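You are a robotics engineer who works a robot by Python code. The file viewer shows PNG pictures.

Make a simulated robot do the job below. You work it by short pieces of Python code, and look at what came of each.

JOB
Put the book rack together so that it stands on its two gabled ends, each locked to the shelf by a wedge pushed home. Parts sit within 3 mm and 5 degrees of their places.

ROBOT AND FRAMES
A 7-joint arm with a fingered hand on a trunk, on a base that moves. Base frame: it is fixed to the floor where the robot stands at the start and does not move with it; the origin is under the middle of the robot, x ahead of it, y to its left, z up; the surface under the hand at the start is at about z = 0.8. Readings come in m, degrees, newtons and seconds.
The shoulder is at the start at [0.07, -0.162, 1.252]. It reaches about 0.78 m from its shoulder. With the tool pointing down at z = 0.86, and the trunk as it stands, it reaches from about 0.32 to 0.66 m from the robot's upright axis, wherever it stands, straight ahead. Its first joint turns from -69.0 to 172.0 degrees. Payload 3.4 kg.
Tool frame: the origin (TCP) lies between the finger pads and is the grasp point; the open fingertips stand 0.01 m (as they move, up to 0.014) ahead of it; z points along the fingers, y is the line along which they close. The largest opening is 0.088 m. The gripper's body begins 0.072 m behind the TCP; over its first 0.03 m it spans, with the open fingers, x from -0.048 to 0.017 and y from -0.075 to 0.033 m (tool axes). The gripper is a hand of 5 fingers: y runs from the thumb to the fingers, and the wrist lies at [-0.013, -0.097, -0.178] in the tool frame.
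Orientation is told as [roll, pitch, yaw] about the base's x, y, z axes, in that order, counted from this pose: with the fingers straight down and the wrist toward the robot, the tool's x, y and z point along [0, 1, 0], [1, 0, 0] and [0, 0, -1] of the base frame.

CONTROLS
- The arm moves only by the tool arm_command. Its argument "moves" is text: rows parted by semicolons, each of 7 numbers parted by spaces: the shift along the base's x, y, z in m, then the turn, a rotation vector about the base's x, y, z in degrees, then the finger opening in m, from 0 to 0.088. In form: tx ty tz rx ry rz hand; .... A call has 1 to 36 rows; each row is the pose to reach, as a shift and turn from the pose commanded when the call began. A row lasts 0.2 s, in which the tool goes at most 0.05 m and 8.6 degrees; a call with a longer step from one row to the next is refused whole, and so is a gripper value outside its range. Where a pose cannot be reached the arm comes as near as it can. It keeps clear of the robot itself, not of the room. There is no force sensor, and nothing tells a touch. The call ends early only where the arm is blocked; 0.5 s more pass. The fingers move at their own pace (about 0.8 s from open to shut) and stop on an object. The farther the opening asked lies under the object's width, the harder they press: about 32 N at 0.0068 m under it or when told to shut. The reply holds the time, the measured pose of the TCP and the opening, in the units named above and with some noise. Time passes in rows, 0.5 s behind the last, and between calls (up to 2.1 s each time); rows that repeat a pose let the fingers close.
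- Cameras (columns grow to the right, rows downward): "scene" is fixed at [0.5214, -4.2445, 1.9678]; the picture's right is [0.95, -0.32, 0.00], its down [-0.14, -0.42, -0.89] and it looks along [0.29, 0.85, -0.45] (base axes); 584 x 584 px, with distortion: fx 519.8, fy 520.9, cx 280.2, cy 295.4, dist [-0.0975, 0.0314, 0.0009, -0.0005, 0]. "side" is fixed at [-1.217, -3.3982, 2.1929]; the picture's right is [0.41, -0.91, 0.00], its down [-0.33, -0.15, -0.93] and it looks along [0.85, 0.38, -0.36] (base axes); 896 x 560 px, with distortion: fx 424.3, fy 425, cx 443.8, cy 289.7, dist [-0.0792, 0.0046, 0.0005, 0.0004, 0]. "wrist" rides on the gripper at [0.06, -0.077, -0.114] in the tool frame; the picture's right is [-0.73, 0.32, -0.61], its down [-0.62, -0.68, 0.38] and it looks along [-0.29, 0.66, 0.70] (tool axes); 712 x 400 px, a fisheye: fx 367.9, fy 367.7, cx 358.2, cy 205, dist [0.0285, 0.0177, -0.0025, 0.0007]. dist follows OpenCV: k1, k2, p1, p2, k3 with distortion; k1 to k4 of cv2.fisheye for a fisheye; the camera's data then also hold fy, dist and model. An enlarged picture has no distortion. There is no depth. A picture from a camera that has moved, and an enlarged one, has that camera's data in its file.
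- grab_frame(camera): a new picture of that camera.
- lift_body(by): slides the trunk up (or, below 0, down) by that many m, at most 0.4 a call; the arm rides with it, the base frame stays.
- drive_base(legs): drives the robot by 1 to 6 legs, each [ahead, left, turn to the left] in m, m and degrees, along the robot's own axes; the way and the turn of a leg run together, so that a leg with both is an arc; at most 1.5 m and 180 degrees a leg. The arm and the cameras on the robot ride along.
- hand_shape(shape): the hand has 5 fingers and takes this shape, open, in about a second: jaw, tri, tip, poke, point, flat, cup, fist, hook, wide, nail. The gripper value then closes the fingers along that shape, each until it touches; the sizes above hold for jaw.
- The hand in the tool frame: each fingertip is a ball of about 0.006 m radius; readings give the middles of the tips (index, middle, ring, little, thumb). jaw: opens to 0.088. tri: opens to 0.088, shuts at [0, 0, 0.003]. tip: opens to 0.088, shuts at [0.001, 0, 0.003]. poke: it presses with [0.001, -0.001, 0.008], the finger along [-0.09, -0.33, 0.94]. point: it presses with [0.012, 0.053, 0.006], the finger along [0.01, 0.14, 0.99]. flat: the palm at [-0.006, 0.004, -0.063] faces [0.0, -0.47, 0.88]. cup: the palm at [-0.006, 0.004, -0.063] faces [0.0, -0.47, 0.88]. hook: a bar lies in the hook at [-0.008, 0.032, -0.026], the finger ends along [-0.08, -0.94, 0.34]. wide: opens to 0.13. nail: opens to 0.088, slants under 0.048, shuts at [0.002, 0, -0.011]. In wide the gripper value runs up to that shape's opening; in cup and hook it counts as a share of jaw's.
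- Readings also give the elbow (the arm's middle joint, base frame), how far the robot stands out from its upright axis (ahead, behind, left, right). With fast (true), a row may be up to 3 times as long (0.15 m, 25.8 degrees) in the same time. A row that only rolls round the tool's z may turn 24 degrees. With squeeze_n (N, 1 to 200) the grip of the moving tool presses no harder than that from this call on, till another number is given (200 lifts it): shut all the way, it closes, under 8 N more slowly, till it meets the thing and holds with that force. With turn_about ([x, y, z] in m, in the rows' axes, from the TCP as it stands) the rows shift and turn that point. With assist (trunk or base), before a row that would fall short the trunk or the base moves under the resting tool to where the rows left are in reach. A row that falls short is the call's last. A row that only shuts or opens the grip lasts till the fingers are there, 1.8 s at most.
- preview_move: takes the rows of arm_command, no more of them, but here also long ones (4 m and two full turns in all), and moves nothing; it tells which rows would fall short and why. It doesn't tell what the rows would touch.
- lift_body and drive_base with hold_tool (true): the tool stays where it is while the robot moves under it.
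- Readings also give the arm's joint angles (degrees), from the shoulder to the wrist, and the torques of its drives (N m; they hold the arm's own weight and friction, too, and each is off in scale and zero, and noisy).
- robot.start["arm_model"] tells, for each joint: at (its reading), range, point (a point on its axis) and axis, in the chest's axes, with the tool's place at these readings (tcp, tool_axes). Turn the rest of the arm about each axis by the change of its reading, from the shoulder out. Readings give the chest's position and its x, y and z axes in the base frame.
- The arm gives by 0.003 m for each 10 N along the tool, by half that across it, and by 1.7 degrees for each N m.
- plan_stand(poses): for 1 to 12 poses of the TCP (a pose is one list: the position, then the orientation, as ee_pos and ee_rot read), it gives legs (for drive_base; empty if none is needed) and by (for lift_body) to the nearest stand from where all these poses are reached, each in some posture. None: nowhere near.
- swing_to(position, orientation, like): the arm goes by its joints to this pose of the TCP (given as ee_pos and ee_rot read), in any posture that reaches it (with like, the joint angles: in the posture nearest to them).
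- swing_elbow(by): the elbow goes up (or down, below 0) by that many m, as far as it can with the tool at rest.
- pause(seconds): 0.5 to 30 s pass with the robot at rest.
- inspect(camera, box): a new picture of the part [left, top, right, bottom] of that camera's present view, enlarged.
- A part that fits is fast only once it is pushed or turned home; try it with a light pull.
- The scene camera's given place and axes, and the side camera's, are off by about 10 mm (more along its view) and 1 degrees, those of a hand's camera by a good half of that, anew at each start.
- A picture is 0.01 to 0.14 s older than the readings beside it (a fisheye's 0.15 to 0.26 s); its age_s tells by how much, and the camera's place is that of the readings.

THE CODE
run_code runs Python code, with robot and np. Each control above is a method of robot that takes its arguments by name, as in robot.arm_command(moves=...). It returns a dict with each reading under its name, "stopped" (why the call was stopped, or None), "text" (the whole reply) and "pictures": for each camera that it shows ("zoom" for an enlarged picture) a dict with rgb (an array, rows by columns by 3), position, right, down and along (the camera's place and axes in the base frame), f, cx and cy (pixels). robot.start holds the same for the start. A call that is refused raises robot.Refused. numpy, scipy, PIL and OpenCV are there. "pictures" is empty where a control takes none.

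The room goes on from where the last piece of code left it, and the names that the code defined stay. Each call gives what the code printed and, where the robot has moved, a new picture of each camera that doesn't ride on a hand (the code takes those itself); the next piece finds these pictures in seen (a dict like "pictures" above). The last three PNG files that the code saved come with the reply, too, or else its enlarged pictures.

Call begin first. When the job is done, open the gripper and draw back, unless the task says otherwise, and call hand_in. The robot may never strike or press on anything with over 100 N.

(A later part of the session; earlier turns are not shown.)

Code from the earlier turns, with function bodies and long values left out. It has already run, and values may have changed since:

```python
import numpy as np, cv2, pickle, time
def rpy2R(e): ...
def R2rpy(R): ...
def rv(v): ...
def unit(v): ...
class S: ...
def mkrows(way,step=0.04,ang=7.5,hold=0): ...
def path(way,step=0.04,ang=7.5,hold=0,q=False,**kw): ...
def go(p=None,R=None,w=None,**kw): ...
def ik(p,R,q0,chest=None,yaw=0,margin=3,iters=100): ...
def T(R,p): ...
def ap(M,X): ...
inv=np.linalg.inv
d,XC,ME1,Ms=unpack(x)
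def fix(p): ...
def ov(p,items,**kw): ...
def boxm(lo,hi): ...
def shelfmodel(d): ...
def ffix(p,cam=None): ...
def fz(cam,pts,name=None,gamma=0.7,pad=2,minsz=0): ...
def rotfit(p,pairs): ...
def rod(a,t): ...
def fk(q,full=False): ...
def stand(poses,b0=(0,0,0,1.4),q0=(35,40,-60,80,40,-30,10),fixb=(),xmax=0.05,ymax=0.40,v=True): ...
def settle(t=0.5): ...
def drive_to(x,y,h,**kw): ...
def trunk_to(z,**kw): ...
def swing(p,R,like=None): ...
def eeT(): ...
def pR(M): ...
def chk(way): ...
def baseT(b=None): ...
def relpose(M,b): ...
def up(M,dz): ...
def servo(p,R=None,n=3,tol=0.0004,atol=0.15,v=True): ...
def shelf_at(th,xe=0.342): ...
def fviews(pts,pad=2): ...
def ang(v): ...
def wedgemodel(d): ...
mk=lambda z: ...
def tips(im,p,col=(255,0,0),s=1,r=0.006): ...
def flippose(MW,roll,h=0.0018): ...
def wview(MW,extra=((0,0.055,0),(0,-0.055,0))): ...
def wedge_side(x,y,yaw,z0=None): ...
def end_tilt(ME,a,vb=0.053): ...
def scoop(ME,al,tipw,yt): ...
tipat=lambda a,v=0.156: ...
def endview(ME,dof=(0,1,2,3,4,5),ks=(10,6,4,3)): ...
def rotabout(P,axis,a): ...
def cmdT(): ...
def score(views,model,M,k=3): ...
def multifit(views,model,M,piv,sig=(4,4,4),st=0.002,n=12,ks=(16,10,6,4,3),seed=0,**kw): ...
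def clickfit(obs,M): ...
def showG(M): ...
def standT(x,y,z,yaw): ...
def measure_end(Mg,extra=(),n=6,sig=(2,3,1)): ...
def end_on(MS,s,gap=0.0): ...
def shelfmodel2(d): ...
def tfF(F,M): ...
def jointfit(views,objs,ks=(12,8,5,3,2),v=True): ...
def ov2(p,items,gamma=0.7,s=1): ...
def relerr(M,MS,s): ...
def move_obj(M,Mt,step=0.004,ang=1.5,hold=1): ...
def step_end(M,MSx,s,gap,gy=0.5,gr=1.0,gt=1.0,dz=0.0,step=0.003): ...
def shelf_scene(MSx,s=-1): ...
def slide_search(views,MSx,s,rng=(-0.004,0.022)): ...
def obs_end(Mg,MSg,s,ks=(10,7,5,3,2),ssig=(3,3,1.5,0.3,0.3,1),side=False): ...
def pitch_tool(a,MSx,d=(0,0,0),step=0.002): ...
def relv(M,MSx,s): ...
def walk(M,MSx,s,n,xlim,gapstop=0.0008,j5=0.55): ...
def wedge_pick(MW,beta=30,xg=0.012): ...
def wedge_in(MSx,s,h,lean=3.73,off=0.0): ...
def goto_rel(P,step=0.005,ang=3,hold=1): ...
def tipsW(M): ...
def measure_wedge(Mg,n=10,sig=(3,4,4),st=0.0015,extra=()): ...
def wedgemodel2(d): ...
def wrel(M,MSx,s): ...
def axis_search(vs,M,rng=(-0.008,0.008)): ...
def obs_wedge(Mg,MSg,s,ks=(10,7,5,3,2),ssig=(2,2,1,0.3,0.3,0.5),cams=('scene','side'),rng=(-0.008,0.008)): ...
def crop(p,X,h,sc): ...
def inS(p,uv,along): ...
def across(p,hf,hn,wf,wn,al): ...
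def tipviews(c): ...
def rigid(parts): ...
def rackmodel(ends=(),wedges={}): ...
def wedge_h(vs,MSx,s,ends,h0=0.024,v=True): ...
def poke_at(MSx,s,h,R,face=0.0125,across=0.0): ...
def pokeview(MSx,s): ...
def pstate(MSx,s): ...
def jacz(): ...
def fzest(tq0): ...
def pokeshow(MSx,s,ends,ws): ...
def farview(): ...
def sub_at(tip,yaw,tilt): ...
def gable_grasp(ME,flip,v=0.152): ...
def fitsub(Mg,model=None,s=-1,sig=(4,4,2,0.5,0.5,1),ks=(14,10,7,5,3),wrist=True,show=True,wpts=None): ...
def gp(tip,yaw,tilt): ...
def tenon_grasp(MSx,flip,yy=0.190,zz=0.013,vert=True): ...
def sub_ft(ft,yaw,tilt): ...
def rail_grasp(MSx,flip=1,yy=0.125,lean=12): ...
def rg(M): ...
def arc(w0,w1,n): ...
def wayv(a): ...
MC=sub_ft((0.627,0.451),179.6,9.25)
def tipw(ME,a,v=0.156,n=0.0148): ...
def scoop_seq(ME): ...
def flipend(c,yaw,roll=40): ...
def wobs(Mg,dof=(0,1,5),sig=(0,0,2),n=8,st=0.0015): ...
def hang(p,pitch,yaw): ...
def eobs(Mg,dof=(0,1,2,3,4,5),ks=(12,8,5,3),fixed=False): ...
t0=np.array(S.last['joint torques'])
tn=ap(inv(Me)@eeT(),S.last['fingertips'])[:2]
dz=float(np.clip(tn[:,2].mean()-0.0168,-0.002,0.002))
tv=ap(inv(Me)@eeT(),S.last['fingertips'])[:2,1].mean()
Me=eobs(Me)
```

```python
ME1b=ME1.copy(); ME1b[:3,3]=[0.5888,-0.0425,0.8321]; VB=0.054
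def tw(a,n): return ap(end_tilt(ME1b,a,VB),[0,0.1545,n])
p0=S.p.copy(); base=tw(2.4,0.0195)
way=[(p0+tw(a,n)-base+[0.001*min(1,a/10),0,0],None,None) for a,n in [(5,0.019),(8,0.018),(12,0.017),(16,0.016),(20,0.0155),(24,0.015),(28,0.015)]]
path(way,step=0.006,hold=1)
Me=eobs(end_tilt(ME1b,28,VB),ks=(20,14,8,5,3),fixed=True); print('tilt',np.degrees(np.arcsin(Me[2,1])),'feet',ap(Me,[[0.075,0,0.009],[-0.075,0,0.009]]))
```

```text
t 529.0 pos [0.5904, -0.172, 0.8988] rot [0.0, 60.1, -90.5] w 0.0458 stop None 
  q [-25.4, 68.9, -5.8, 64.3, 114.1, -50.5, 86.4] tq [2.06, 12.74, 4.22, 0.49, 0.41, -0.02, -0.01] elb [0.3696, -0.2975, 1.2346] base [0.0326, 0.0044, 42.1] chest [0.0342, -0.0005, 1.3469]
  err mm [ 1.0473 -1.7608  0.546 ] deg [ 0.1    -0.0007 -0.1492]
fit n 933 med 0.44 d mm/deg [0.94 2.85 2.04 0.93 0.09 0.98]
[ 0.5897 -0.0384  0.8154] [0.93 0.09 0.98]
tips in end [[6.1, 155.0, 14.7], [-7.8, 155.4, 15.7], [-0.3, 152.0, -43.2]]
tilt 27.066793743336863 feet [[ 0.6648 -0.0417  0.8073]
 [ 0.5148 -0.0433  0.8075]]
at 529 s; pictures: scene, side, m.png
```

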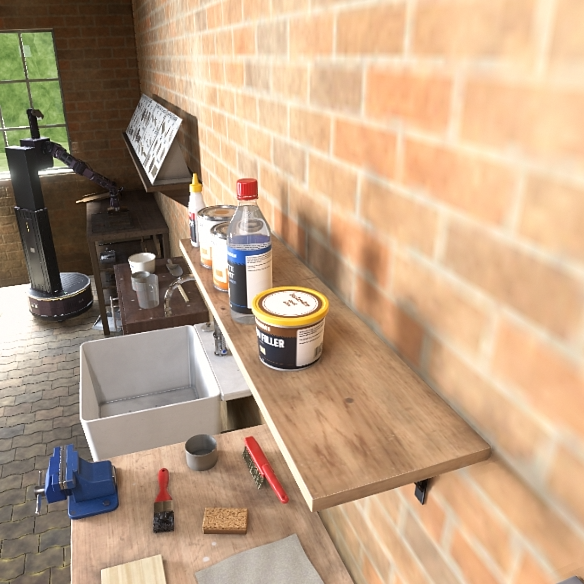

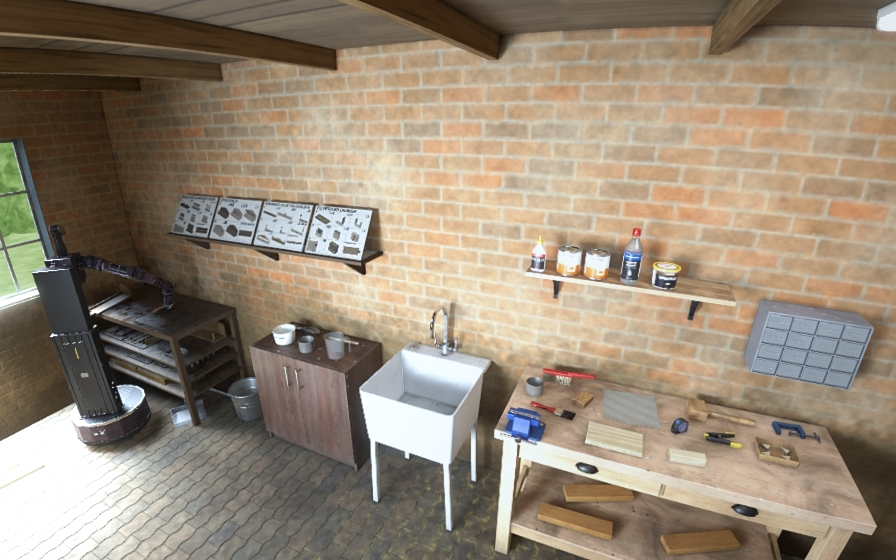

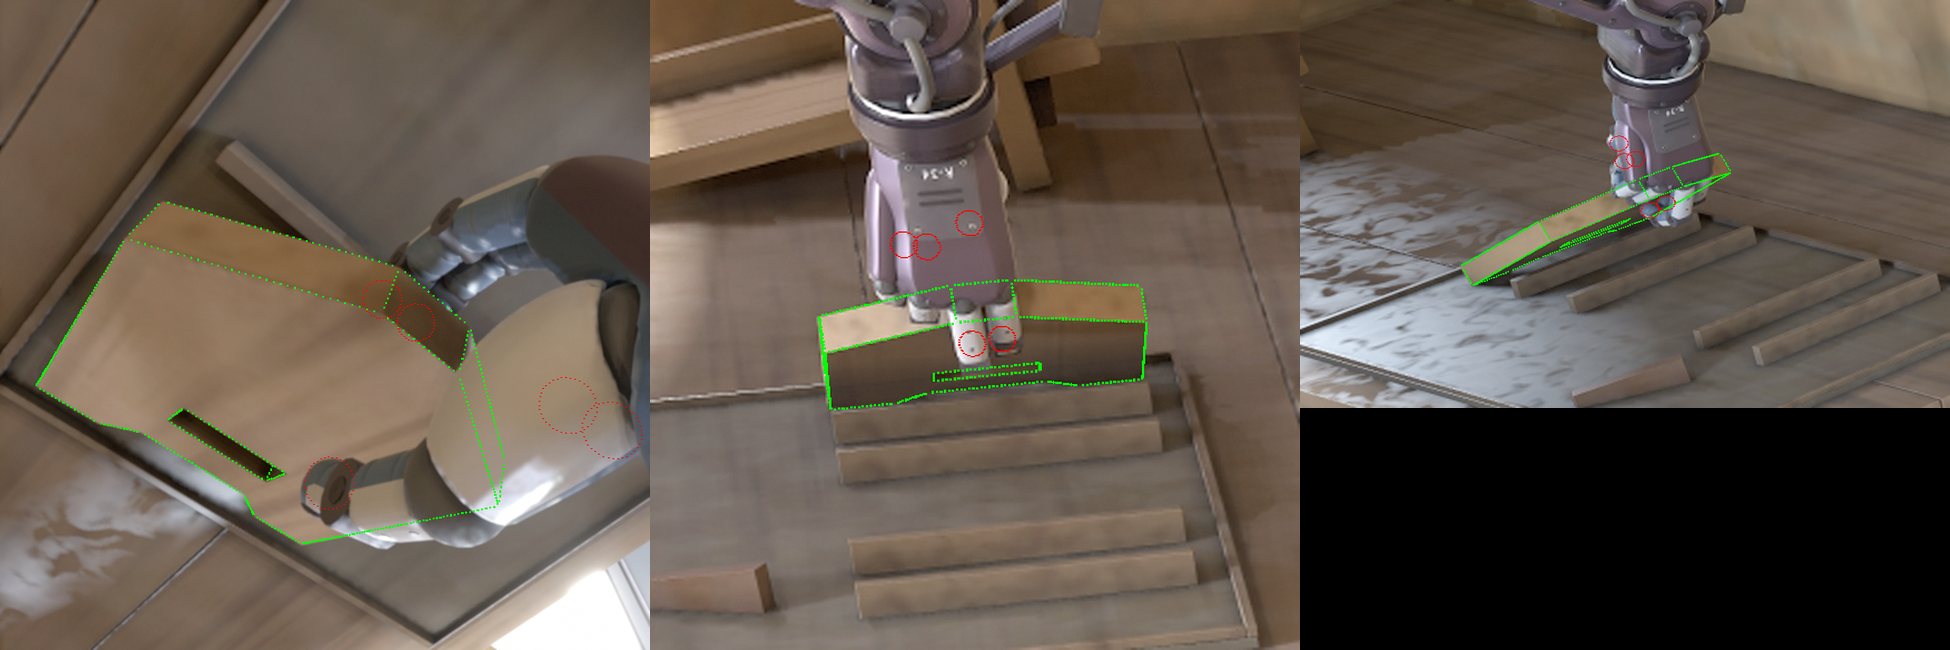

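```python
path([(S.p+S.R[:,1]*0.007,None,0.026)],step=0.0025,hold=1,q=True)
go(w=0.0,hold=3,squeeze_n=17,q=True)
Me=eobs(rotabout(ap(Me,[0,0,0.009]),Me[:3,0],-3)@Me if False else end_tilt(ME1b,30,VB),ks=(20,14,8,5,3),fixed=True); a0=np.degrees(np.arcsin(Me[2,1])); print('tilt',a0); G=showG(Me)
Pf=ap(Me,[0,0,0.009]); u=Me[:3,0].copy(); u[2]=0; u=unit(u); C0=cmdT()
def rotP(P,u,a): R=rv(a*u); return T(R,P-R@P)
way=[pR(rotP(Pf,u,-a)@C0)+(None,) for a in np.arange(2,60.1-a0,2.0)]
print(way[-1][0],R2rpy(way[-1][1]))
if chk(way[::3]+way[-1:]):
    path(way,hold=1)
    Me=eobs(eeT()@G,ks=(14,8,5,3),fixed=True); print('tilt',np.degrees(np.arcsin(Me[2,1])),'feet',ap(Me,[[0.075,0,0.009],[-0.075,0,0.009]])); G=showG(Me)
```

```text
fit n 926 med 0.38 d mm/deg [-0.73  4.52  1.57  1.28  0.02  1.25]
[ 0.5881 -0.0365  0.8148] [1.28 0.02 1.25]
tips in end [[6.4, 156.9, 13.9], [-10.1, 157.7, 13.5], [-0.0, 158.1, -12.6]]
tilt 28.719122997741742
end in tool: rot [ 1.28 -0.95 -0.58] tips [[6.4, 156.9, 13.9], [-10.1, 157.7, 13.5], [-23.5, 213.9, -6.6], [-33.4, 217.7, -8.3], [-0.0, 158.1, -12.6]]
[ 0.5884 -0.1133  0.9472] [  0.7214  30.0039 -89.8226]
every row is in reach
t 535.1 pos [0.5875, -0.115, 0.9491] rot [0.9, 29.9, -89.9] w 0.0185 stop None 
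  q [-7.9, 78.3, -19.4, 94.9, 69.2, -69.6, 144.2] tq [4.09, 12.22, 5.05, 0.85, 0.1, 0.08, 0.0] elb [0.4069, -0.2787, 1.2706] base [0.0326, 0.0044, 42.1] chest [0.0343, -0.0002, 1.3469]
  err mm [-0.8826 -1.7284  1.8604] deg [-0.1036 -0.155  -0.1665]
fit n 1014 med 0.72 d mm/deg [-0.67 -1.91 -0.1  -1.02  0.05  0.34]
[ 0.588  -0.0358  0.8118] [-1.02  0.05  0.34]
tips in end [[7.1, 155.7, 13.9], [-10.1, 156.6, 14.5], [0.1, 157.4, -11.5]]
tilt 59.84514423640761 feet [[ 0.6632 -0.0424  0.8075]
 [ 0.5132 -0.0449  0.807 ]]
end in tool: rot [ 0.26 -1.17 -0.85] tips [[7.1, 155.7, 13.9], [-10.1, 156.6, 14.5], [-23.7, 213.0, -4.6], [-33.3, 216.6, -5.6], [0.1, 157.4, -11.5]]
at 535 s; pictures: scene, side, m.png
```

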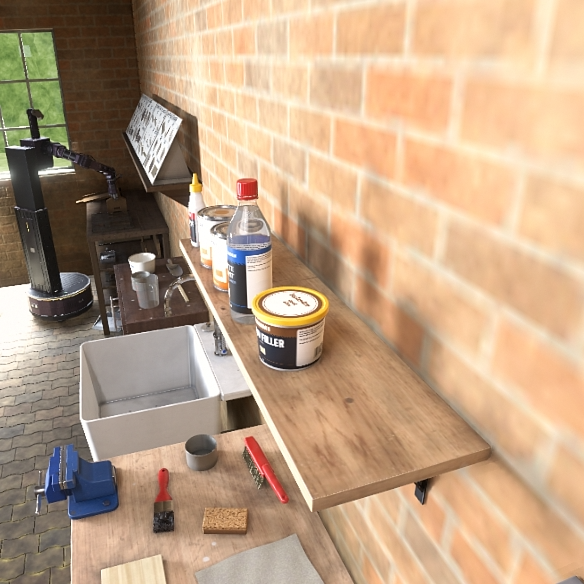

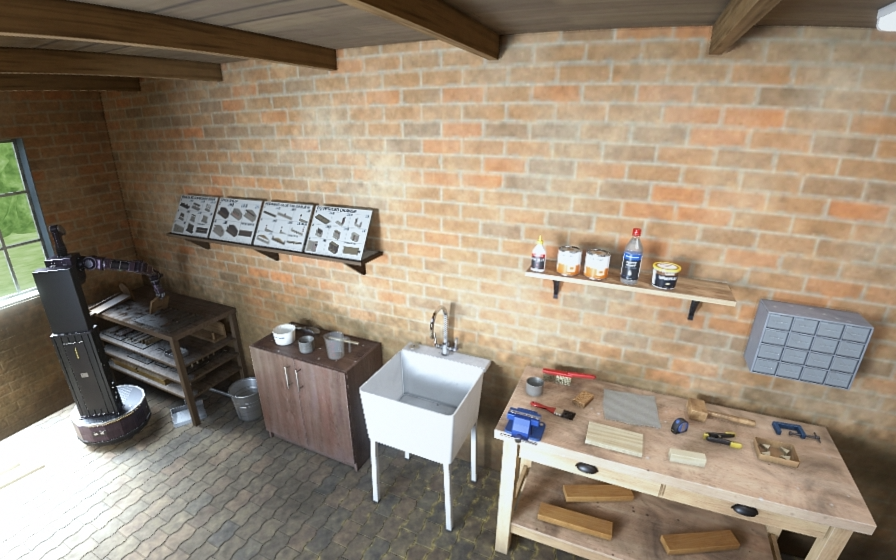

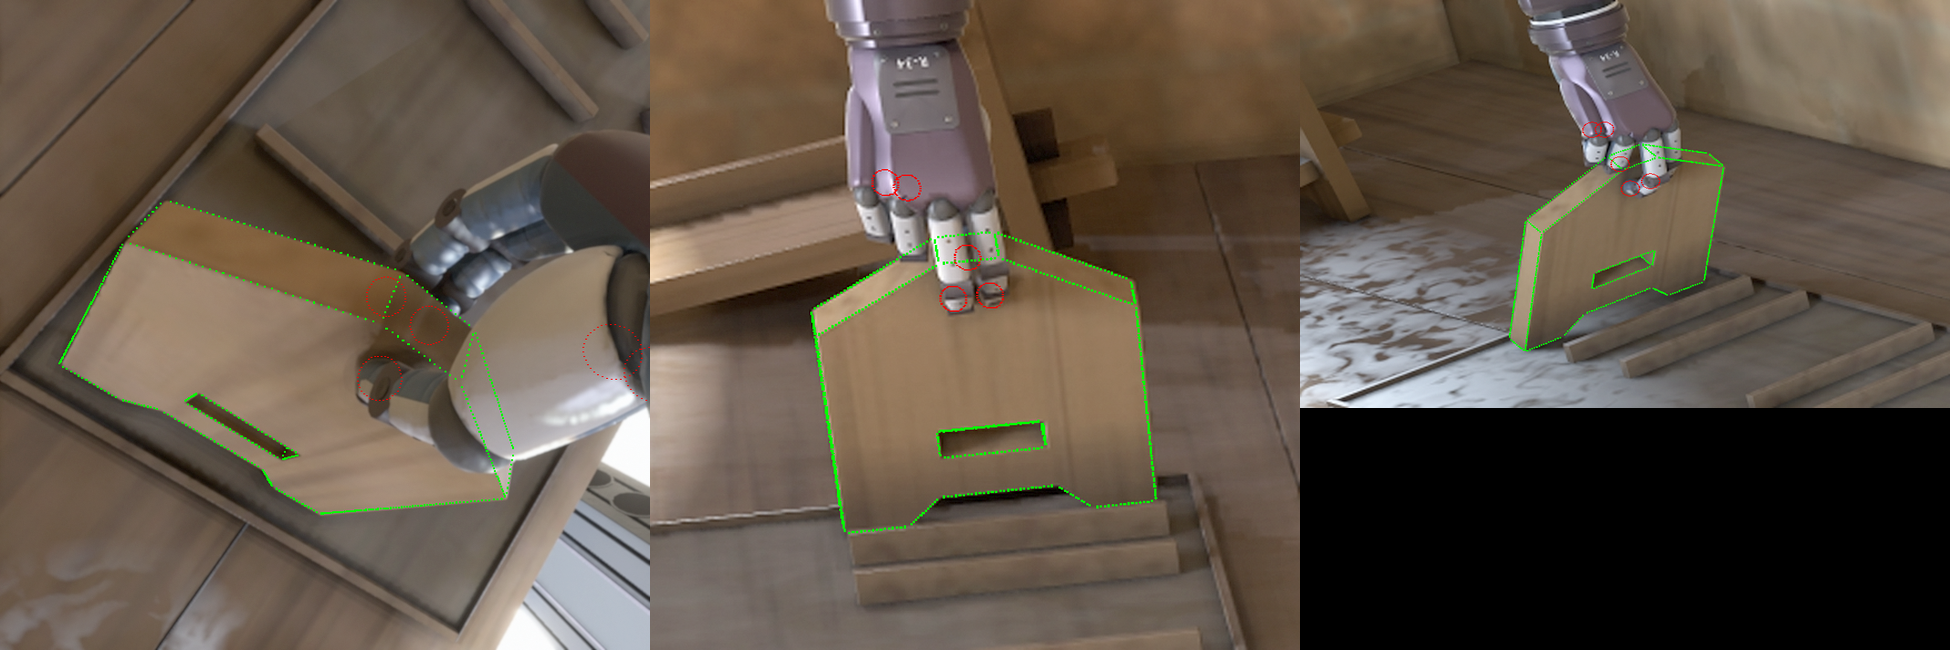

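```python
Pf=ap(Me,[0,0,0.009]); C0=cmdT(); best=None
for amax in (18,14,10,6,0):
    P1=rotP(Pf,u,-amax)@C0; pit=R2rpy(P1[:3,:3])[1]
    way=[pR(rotP(Pf,u,-a)@C0)+(None,) for a in np.linspace(0,amax,max(2,amax//2+1))[1:]]
    way+=[(P1[:3,3]+[0,0,0.02],rpy2R([0,pit,-86]),None),(P1[:3,3]+[0,0,0.045],rpy2R([0,pit,-76]),None),([0.59,-0.075,1.01],rpy2R([0,12,-40]),None),([0.58,-0.04,1.01],rpy2R([0,0,0]),None)]
    print(amax,end=' ')
    if chk(way): best=way; break
if best:
    path(best[:-2],step=0.006,ang=2.5,hold=0)
    Me=eobs(eeT()@G,ks=(20,14,8,5,3),fixed=True); print('tilt',np.degrees(np.arcsin(Me[2,1])),'feet',ap(Me,[[0.075,0,0.009],[-0.075,0,0.009]])); G=showG(Me)
```

```text
18 every row is in reach
t 539.1 pos [0.5884, -0.069, 1.0077] rot [-0.1, 11.9, -76.2] w 0.0175 stop None 
  q [90.4, 75.0, -121.4, 103.1, 69.4, -81.9, 152.6] tq [7.28, -0.74, 5.08, -0.4, -0.27, -0.43, 0.07] elb [0.4659, -0.2184, 1.3357] base [0.0326, 0.0044, 42.1] chest [0.0335, 0.0013, 1.351]
  err mm [ 0.7492 -2.3782  0.791 ] deg [-0.1256  0.0697 -0.1793]
fit n 1024 med 0.62 d mm/deg [ 2.79 -2.45 -0.82 -1.18 -1.03 -1.23]
[ 0.5813 -0.0401  0.8519] [-1.18 -1.03 -1.23]
tips in end [[7.8, 155.4, 14.3], [-8.9, 156.0, 14.1], [0.3, 157.9, -10.9]]
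tilt 79.21443497216909 feet [[ 0.6563 -0.031   0.8497]
 [ 0.5105 -0.0663  0.8506]]
end in tool: rot [-1.12 -0.23  0.22] tips [[7.8, 155.4, 14.3], [-8.9, 156.0, 14.1], [-22.3, 213.6, -2.2], [-32.0, 217.4, -2.9], [0.3, 157.9, -10.9]]
at 539 s; pictures: scene, side, m.png
```

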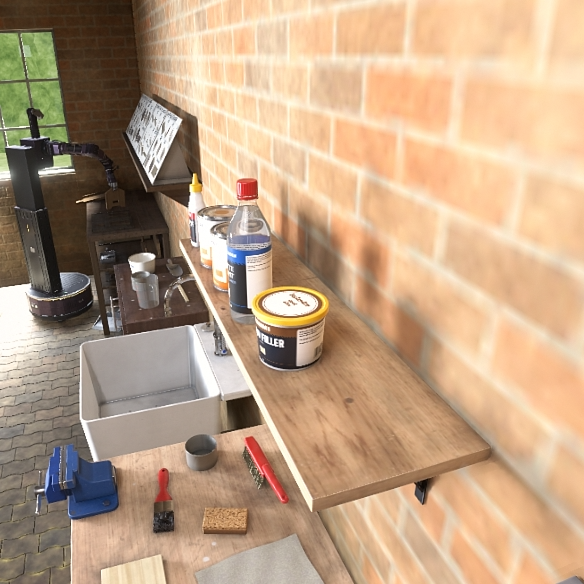

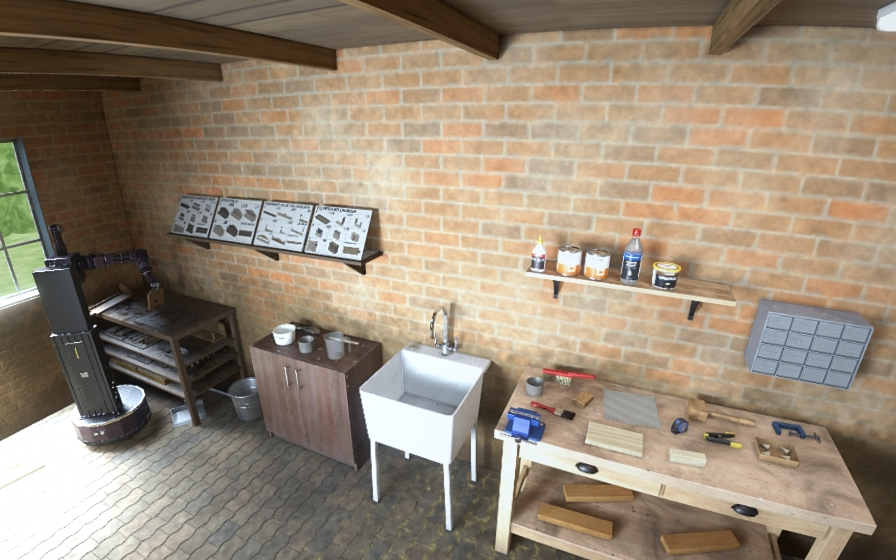

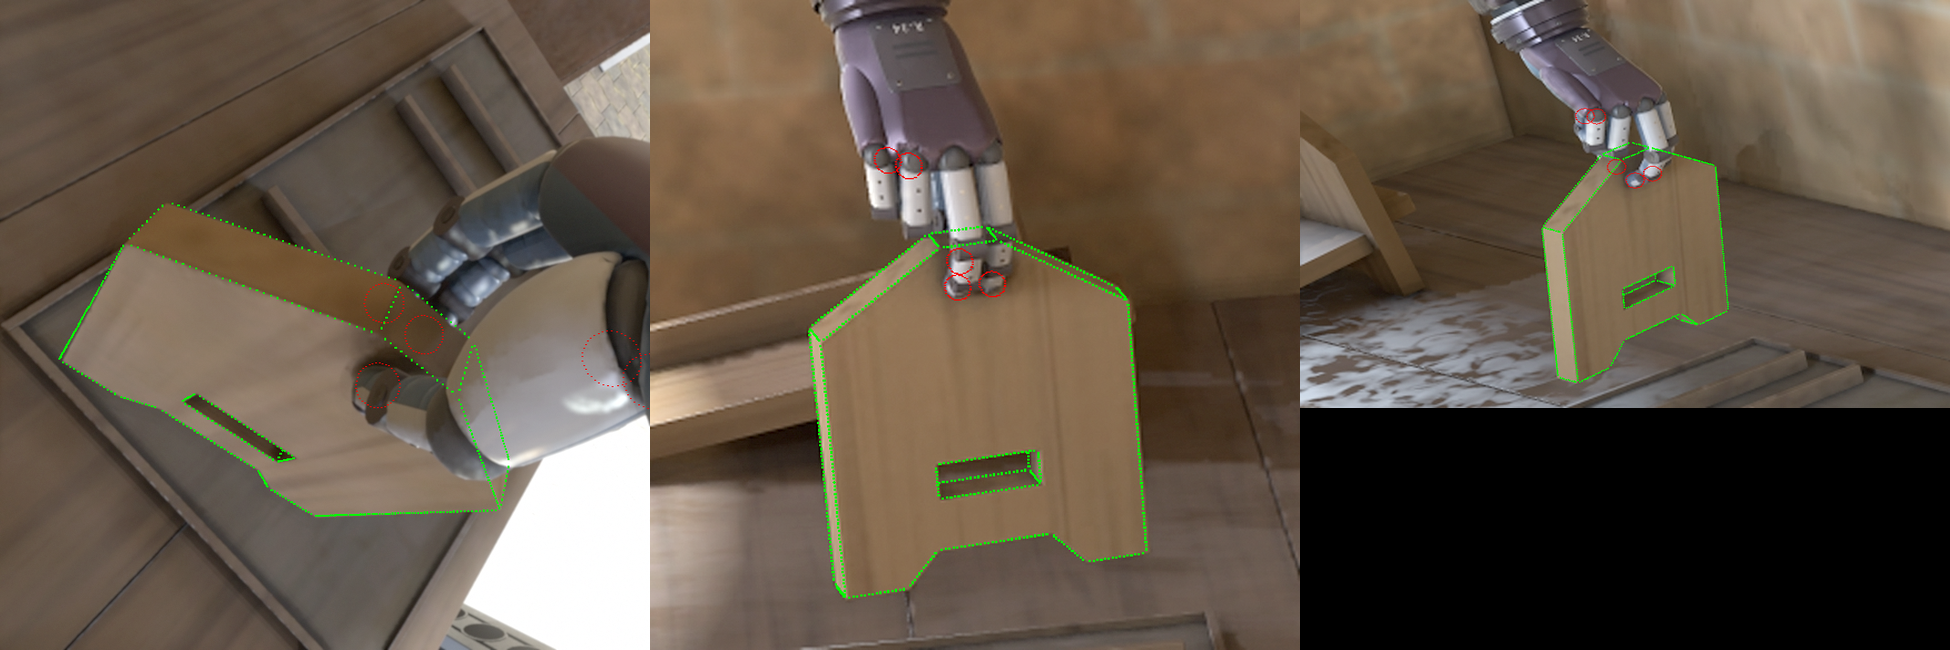

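```python
path(best[-2:],step=0.01,ang=4,hold=0)
def ins_pose(MSx,gap,G,pre=0,dz=0):
    Mt=end_on(MSx,1,gap); P=Mt@inv(G); 
    if pre: P=rotP(P[:3,3],MSx[:3,0],-pre)@P
    return up(P,dz)
for g,pre in ((0.08,0),(0,0),(0,6)): P=ins_pose(MC,g,G,pre); print(P[:3,3],R2rpy(P[:3,:3]),'tool z',P[:3,2])
poses=[pR(ins_pose(MC,0.085,G,0,0.10)),pR(ins_pose(MC,0.085,G)),pR(ins_pose(MC,0.05,G,3)),pR(ins_pose(MC,0,G,8)),pR(ins_pose(MC,0,G,0,0.08))]
for b0,q0,fx in [((-0.08,0.17,84,1.40),(5,80,-70,100,-40,20,45),()),((-0.08,0.17,84,1.40),(5,80,-70,100,-40,20,45),(0,1,2,3)),((-0.08,0.17,84,1.40),(30,80,-90,100,30,-20,0),())]:
    b,Q=stand(poses,b0,q0,fixb=fx)
```

```text
t 544.3 pos [0.5811, -0.041, 1.0102] rot [0.0, 0.0, 0.2] w 0.0176 stop None 
  q [85.2, 85.8, -122.2, 121.2, 25.5, -62.3, 105.1] tq [5.45, 1.27, 5.07, 0.31, -0.73, -0.13, 0.07] elb [0.4303, -0.2699, 1.3327] base [0.0326, 0.0044, 42.1] chest [0.0333, 0.0012, 1.351]
  err mm [ 1.1 -1.   0.2] deg [0.  0.  0.2]
[0.2174 0.4548 0.895 ] [  0.264   10.3693 179.8271] tool z [ 0.18   -0.0052 -0.9837]
[0.2964 0.4542 0.9079] [  0.264   10.3693 179.8271] tool z [ 0.18   -0.0052 -0.9837]
[0.2964 0.4542 0.9079] [  0.2887  16.3692 179.8328] tool z [ 0.2818 -0.0059 -0.9595]
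base [ -0.1     0.098 109.649   1.393] cost 0.44 margin [ 73.  50.  73.  43. 121.  39. 100.]
[[  7.  97. -65. 101. -41.  30.  72.]
 [  7.  79. -67.  82. -43.  31.  66.]
 [  7.  81. -68.  79. -41.  32.  63.]
 [ 10.  83. -73.  75. -39.  33.  60.]
 [ 11.  96. -74.  82. -23.  42.  49.]]
base [-0.08  0.17 84.    1.4 ] cost 1.33 margin [99. 69. 66. 34. 77. 28. 64.]
[[ 41.  74. -78. 110. -87.  50. 108.]
 [ 33.  62. -80.  91. -86.  42.  97.]
 [ 34.  65. -79.  89. -85.  44.  95.]
 [ 36.  68. -81.  87. -85.  45.  92.]
 [ 40.  78. -77.  95. -72.  53.  86.]]
base [  0.05    0.112 102.095   1.43 ] cost 0.66 margin [ 76.  68.  81.  31.  69.  39. 102.]
[[ 21.  71. -63. 113.  75. -42. -44.]
 [ 17.  58. -66.  93.  77. -35. -58.]
 [ 15.  61. -64.  93.  77. -37. -60.]
 [ 14.  66. -63.  93.  78. -38. -61.]
 [ 10.  79. -54. 105.  95. -38. -70.]]
at 544 s; pictures: scene, side
```

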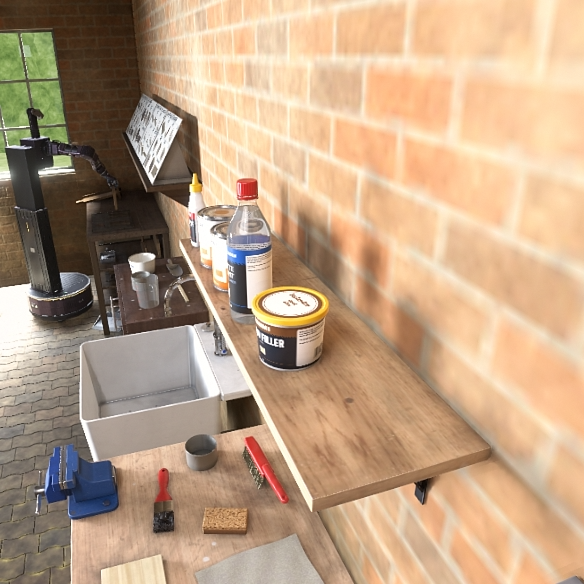

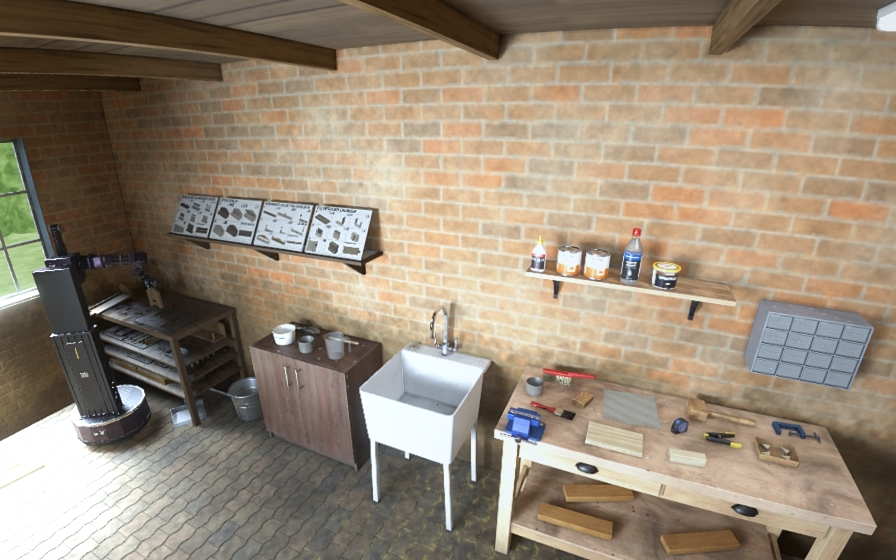

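```python
B2=(-0.10,0.12,100,1.40)
trunk_to(1.40)
Pi=ins_pose(MC,0.085,G,0,0); Pv=T(rpy2R([0,0,180]),[0.19,0.4548,1.04]); Pr=relpose(Pv,B2); print(Pr[:3,3],R2rpy(Pr[:3,:3]))
def simq(way,q=None):
    q=np.array(S.last['joint angles']) if q is None else q; Qs=[]
    for p,R,_ in mkrows(way,0.01,3):
        q,e,_p=ik(p,R,q); Qs.append(np.r_[q,e*1000])
    return np.array(Qs)
for mid,roll in (([0.55,-0.06,1.04],0),([0.62,-0.10,1.04],0),([0.60,-0.02,1.04],0),([0.50,-0.12,1.04],0),([0.55,-0.06,1.04],8),([0.55,-0.06,1.04],-8)):
    way=[(mid,rpy2R([roll,0,60]),None),(Pr[:3,3],Pr[:3,:3],None)]
    Qs=simq(way); print(mid,roll,np.round(Qs[::8,4:7]).tolist(),np.round(Qs[-1]),Qs[:,7].max().round(1))
```

```text
[ 0.4703 -0.0634  1.0346] [  0.    0.  122.1]
[0.55, -0.06, 1.04] 0 [[26.0, -60.0, 101.0], [25.0, -38.0, 77.0], [47.0, -18.0, 35.0], [112.0, -17.0, -47.0], [128.0, -31.0, -81.0], [128.0, -44.0, -98.0]] [  76.   93. -116.  106.  128.  -44.  -98.    0.] 0.2
[0.62, -0.1, 1.04] 0 [[26.0, -59.0, 101.0], [33.0, -32.0, 68.0], [97.0, -15.0, -15.0], [135.0, -27.0, -71.0], [134.0, -37.0, -88.0], [127.0, -45.0, -97.0]] [  83.   93. -123.  106.  127.  -45.  -97.    0.] 0.2
[0.6, -0.02, 1.04] 0 [[26.0, -59.0, 101.0], [28.0, -38.0, 77.0], [58.0, -19.0, 29.0], [114.0, -20.0, -46.0], [129.0, -33.0, -80.0], [127.0, -45.0, -97.0]] [  88.   93. -128.  106.  127.  -45.  -97.    0.] 0.2
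[0.5, -0.12, 1.04] 0 [[25.0, -60.0, 101.0], [21.0, -37.0, 76.0], [32.0, -11.0, 46.0], [25.0, 10.0, 41.0], [-1.0, 22.0, 53.0], [-22.0, 33.0, 59.0]] [-39. 104. -17. 106. -22.  33.  59.   0.] 0.1
[0.55, -0.06, 1.04] 8 [[26.0, -59.0, 101.0], [29.0, -35.0, 76.0], [71.0, -15.0, 18.0], [128.0, -22.0, -56.0], [133.0, -34.0, -81.0], [128.0, -44.0, -96.0]] [  82.   93. -122.  106.  127.  -45.  -97.    0.] 0.2
[0.55, -0.06, 1.04] -8 [[25.0, -60.0, 102.0], [20.0, -44.0, 81.0], [25.0, -27.0, 54.0], [69.0, -13.0, -6.0], [123.0, -25.0, -76.0], [129.0, -42.0, -96.0]] [  67.   93. -108.  106.  128.  -44.  -98.    0.] 0.2
at 546 s; pictures: scene, side
```

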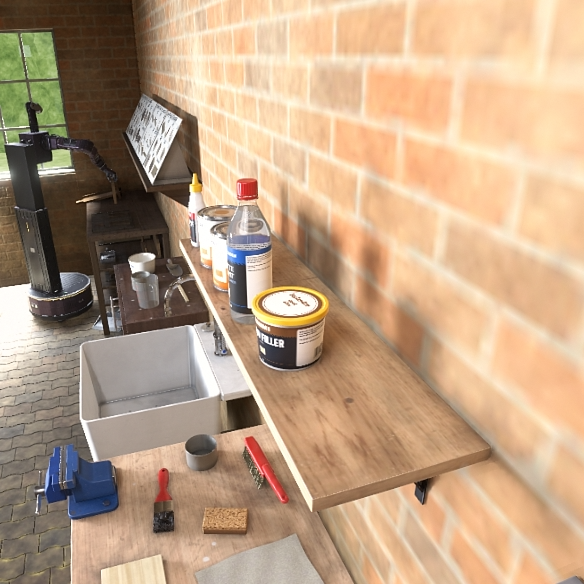

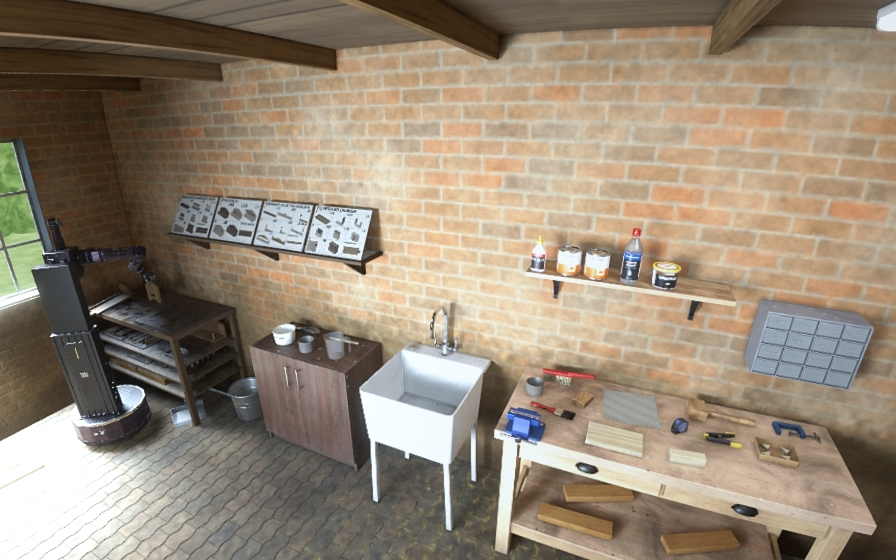

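```python
way=[([0.60,-0.02,1.04],rpy2R([0,0,60]),None),(Pr[:3,3],Pr[:3,:3],None)]
q=simq(way)[-1,:7]
for p,R in [pR(Pv)]+poses[1:]:
    q,e,_p=ik(p,R,q,chest=np.array([B2[0],B2[1],B2[3]]),yaw=B2[2]); print(np.round(q),round(e,4))
if chk(way):
    path(way,step=0.012,ang=4,hold=1)
    Me=eobs(eeT()@G,ks=(20,14,8,5,3),fixed=True); G=showG(Me)
```

```text
[  88.   93. -128.  105.  127.  -46.  -98.] 0.0001
[  64.   70. -132.   84.  153.  -24. -123.] 0.0
[  66.   72. -133.   81.  151.  -26. -123.] 0.0
[  68.   74. -136.   77.  147.  -28. -122.] 0.0
[  88.   88. -138.   85.  135.  -45. -115.] 0.0
every row is in reach
t 552.7 pos [0.4702, -0.0658, 1.0348] rot [0.0, 0.0, 121.8] w 0.0176 stop None 
  q [80.2, 93.4, -119.9, 106.2, 126.9, -44.8, -96.8] tq [3.57, 1.98, 4.61, 0.97, 0.46, -0.1, 0.07] elb [0.4009, -0.2975, 1.3773] base [0.0326, 0.0044, 42.1] chest [0.035, 0.0003, 1.3946]
  err mm [-0.122  -2.4469  0.2   ] deg [ 0.   0.  -0.3]
fit n 895 med 0.52 d mm/deg [ 1.14 -4.74  0.26 -2.   -0.47  0.17]
[ 0.4695 -0.0682  0.8764] [-2.   -0.47  0.17]
tips in end [[6.5, 155.9, 12.5], [-9.0, 156.6, 13.4], [0.2, 157.9, -11.9]]
end in tool: rot [0.83 0.43 0.06] tips [[6.5, 155.9, 12.5], [-9.0, 156.6, 13.4], [-21.4, 213.5, -4.9], [-31.0, 217.4, -5.8], [0.2, 157.9, -11.9]]
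at 553 s; pictures: scene, side, m.png
```

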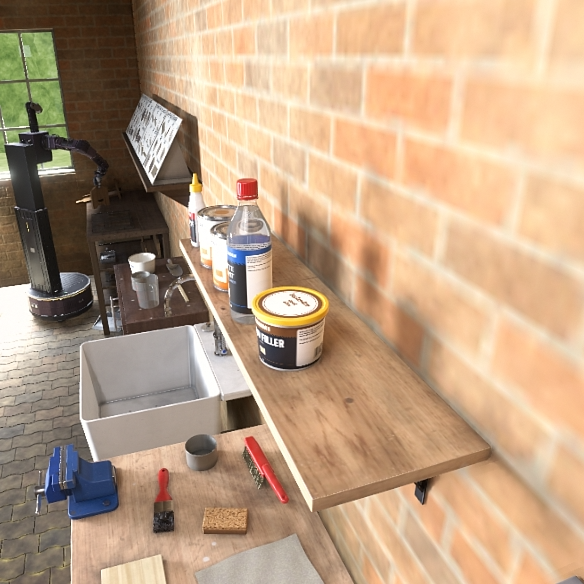

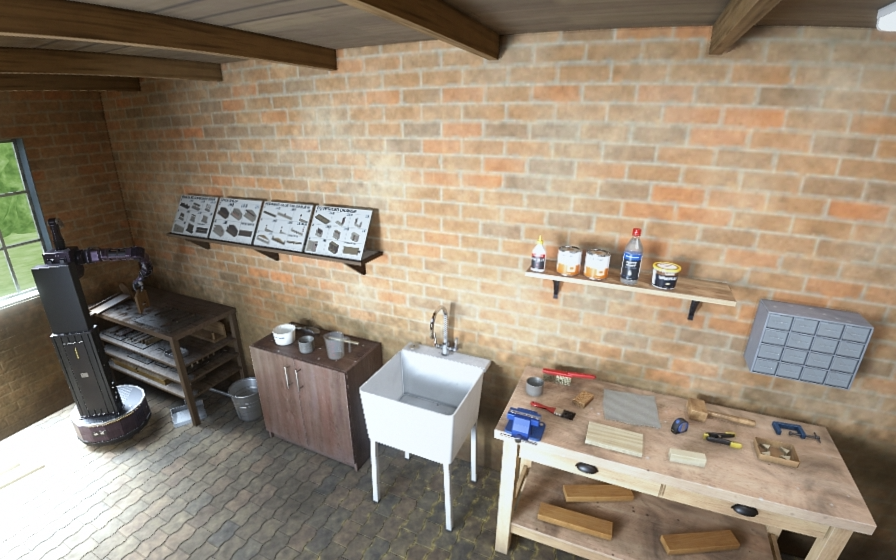

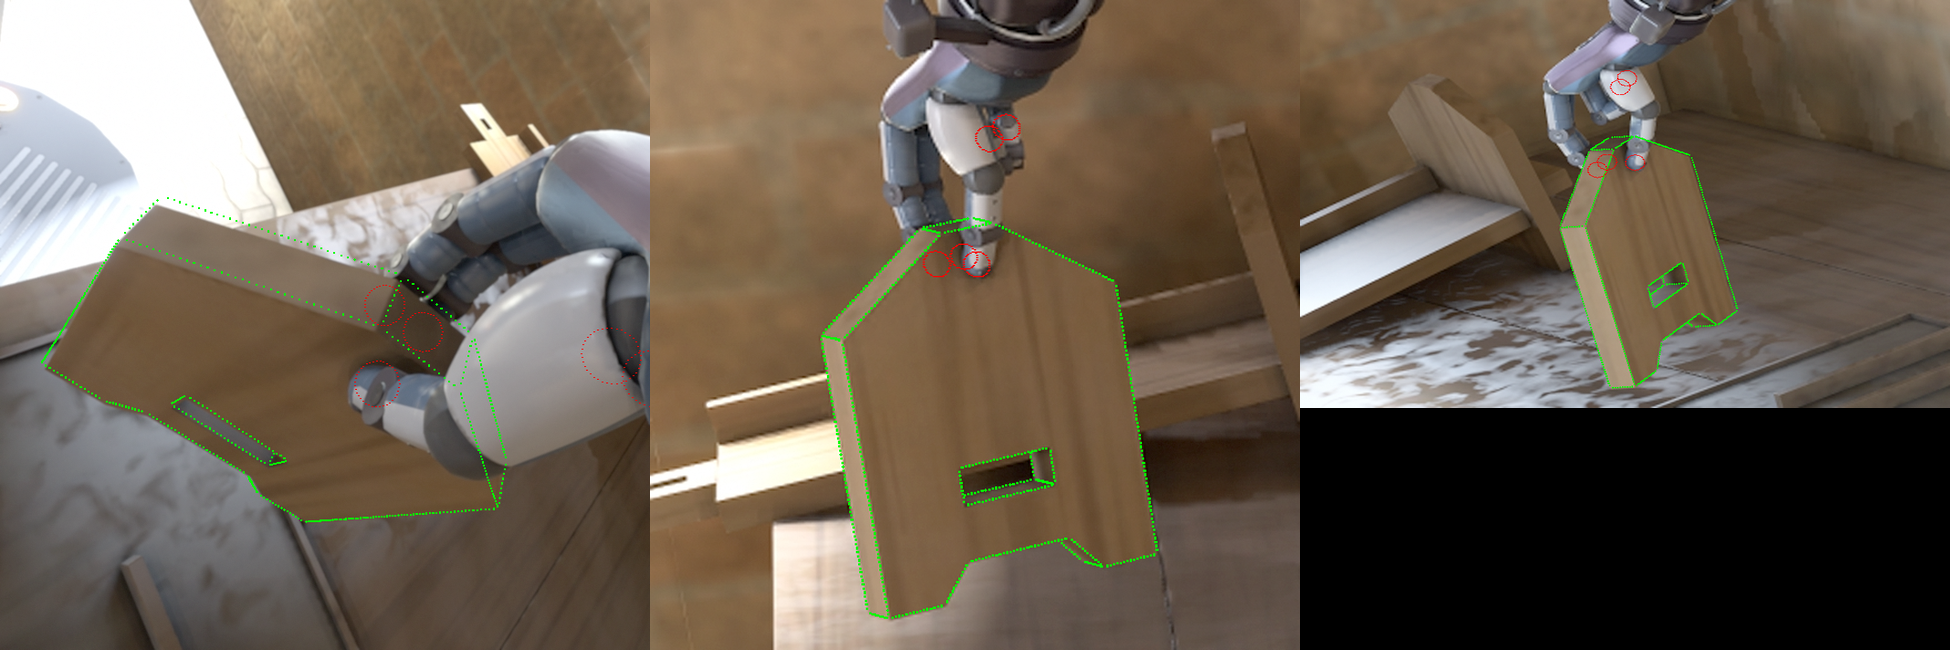

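```python
drive_to(*S.last['robot x, y, heading'][:2],90)
drive_to(-0.09,0.15,90)
Me=eobs(eeT()@G,ks=(20,14,8,5,3),fixed=True); G=showG(Me)
print(ins_pose(MC,0.085,G)[:3,3])
```

```text
t 555.7 pos [0.3756, 0.2829, 1.0343] rot [0.0, -0.1, 169.6] w 0.0176 stop None 
  q [80.2, 93.3, -119.9, 106.2, 126.9, -44.8, -96.7] tq [4.24, 2.66, 4.59, 0.8, 0.56, -0.21, -0.04] elb [0.5034, 0.077, 1.3779] base [0.0314, 0.0045, 90.2] chest [0.0349, 0.0026, 1.3943]
t 558.2 pos [0.2523, 0.4326, 1.0341] rot [0.0, -0.1, 170.1] w 0.0176 stop None 
  q [80.2, 93.3, -119.9, 106.2, 126.9, -44.8, -96.7] tq [3.76, 2.62, 4.85, 0.79, 0.57, -0.18, 0.0] elb [0.3789, 0.2258, 1.3765] base [-0.0938, 0.1492, 90.2] chest [-0.0874, 0.1497, 1.3946]
fit n 800 med 0.28 d mm/deg [-0.49  2.49 -0.31  0.76 -0.08  0.58]
[0.2528 0.4331 0.8754] [ 0.76 -0.08  0.58]
tips in end [[6.6, 156.3, 11.8], [-8.9, 156.7, 12.5], [0.5, 158.2, -12.7]]
end in tool: rot [ 0.78 -0.34 -0.52] tips [[6.6, 156.3, 11.8], [-8.9, 156.7, 12.5], [-21.9, 213.5, -5.9], [-31.5, 217.2, -6.8], [0.5, 158.2, -12.7]]
[0.214  0.4543 0.8945]
at 558 s; pictures: scene, side, m.png
```

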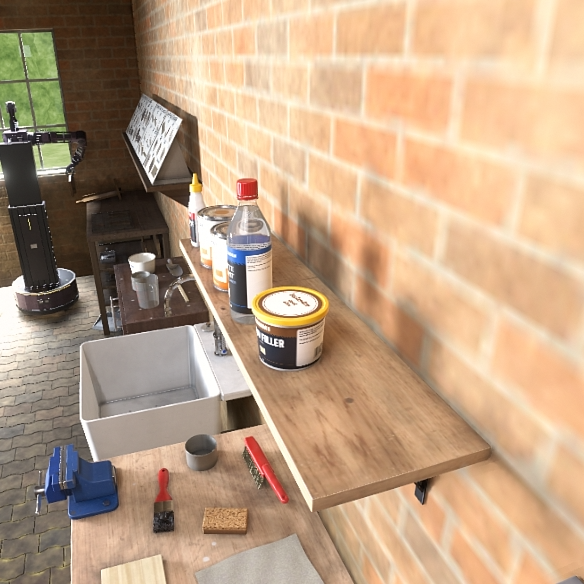

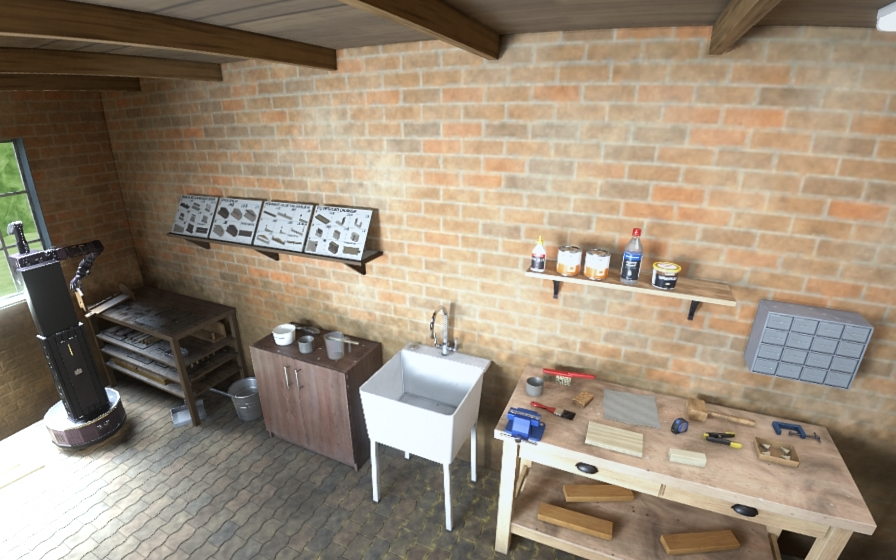

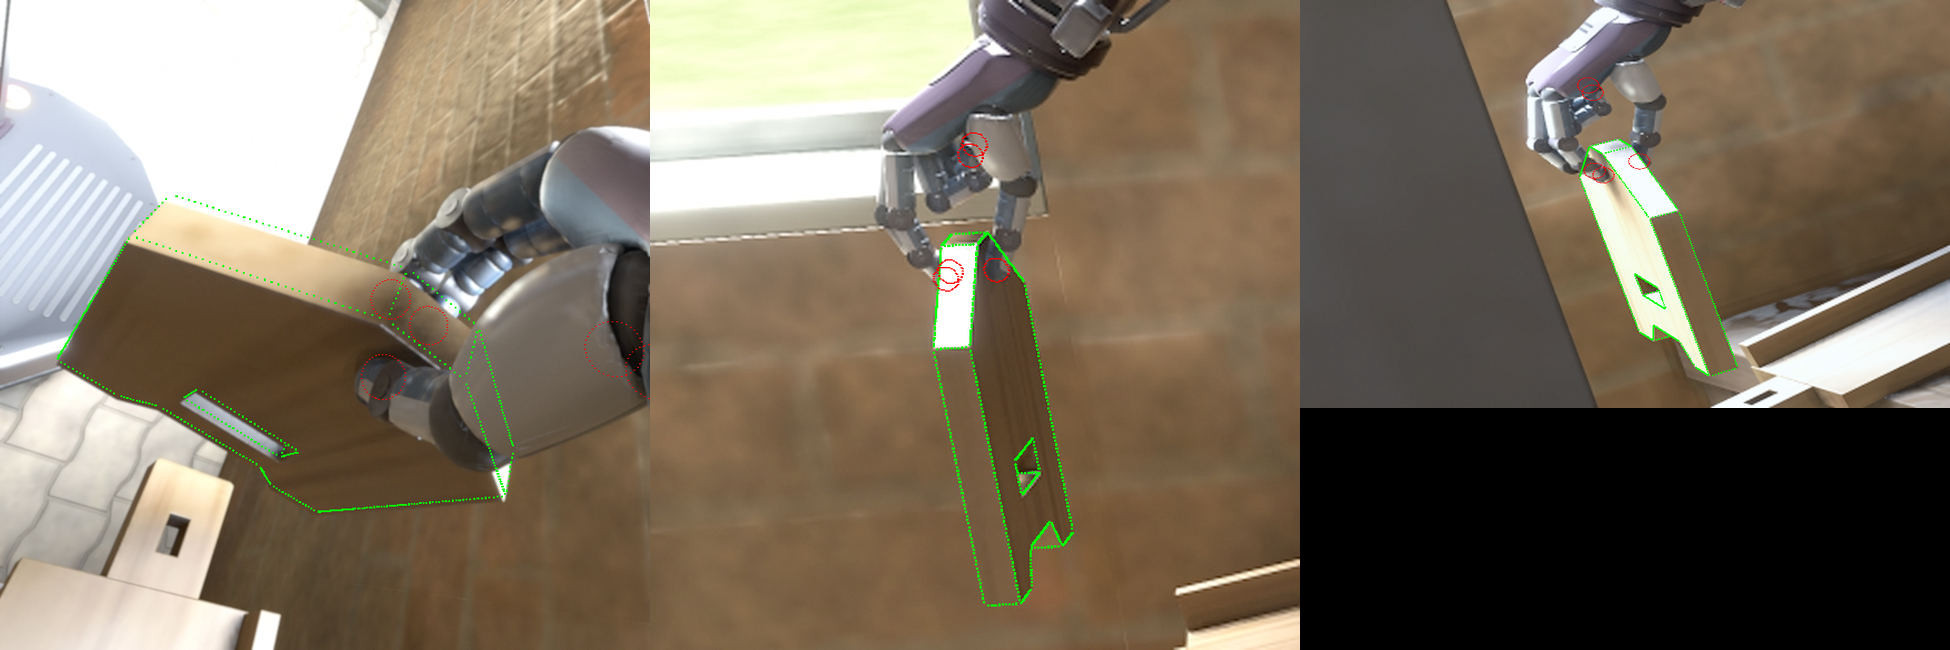

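```python
P=ins_pose(MC,0.095,G,1.0)
way=[(P[:3,3]+MC[:3,2]*0.135,P[:3,:3],None),(P[:3,3],None,None)]
if chk(way+[pR(ins_pose(MC,0,G,8))]):
    path(way,step=0.01,ang=2.5,hold=1)
    Me,MCn=obs_end(eeT()@G,MC,1,ssig=(3,3,3,0.3,0.3,1),side=True); G=showG(Me)
```

```text
every row is in reach
t 563.3 pos [0.2032, 0.455, 0.8947] rot [0.4, 9.2, 179.0] w 0.0166 stop None 
  q [57.7, 66.4, -116.5, 91.2, 119.0, -26.4, -94.1] tq [7.27, 5.89, 3.12, 0.88, 0.26, -0.14, 0.02] elb [0.3425, 0.3397, 1.3067] base [-0.0938, 0.1492, 90.2] chest [-0.0877, 0.15, 1.3947]
  err mm [-0.9744  0.6589  1.7925] deg [-0.1457  0.269  -0.0944]
score 188
shelf slid 0.2 mm (score 36)
joint {(0, 0): (359, 0.42), (0, 1): (185, 0.3), (1, 0): (513, 0.41), (1, 1): (515, 0.6), (2, 0): (394, 0.25), (2, 1): (889, 0.39)} cam shift mm [1.  0.6 1.  0.5]
gap 97.2  across -1.5  up -0.2 mm | rot (pitch,roll,yaw) [1.59 0.45 2.14]
shelf [0.4722 0.4531 0.8222] [-7.11 -7.21 89.24]
end in tool: rot [-1.65 -0.12 -2.58] tips [[6.0, 156.5, 14.2], [-7.9, 157.5, 14.0], [-21.7, 214.5, -2.0], [-31.2, 218.3, -3.1], [-0.7, 158.8, -10.8]]
at 563 s; pictures: scene, side
```

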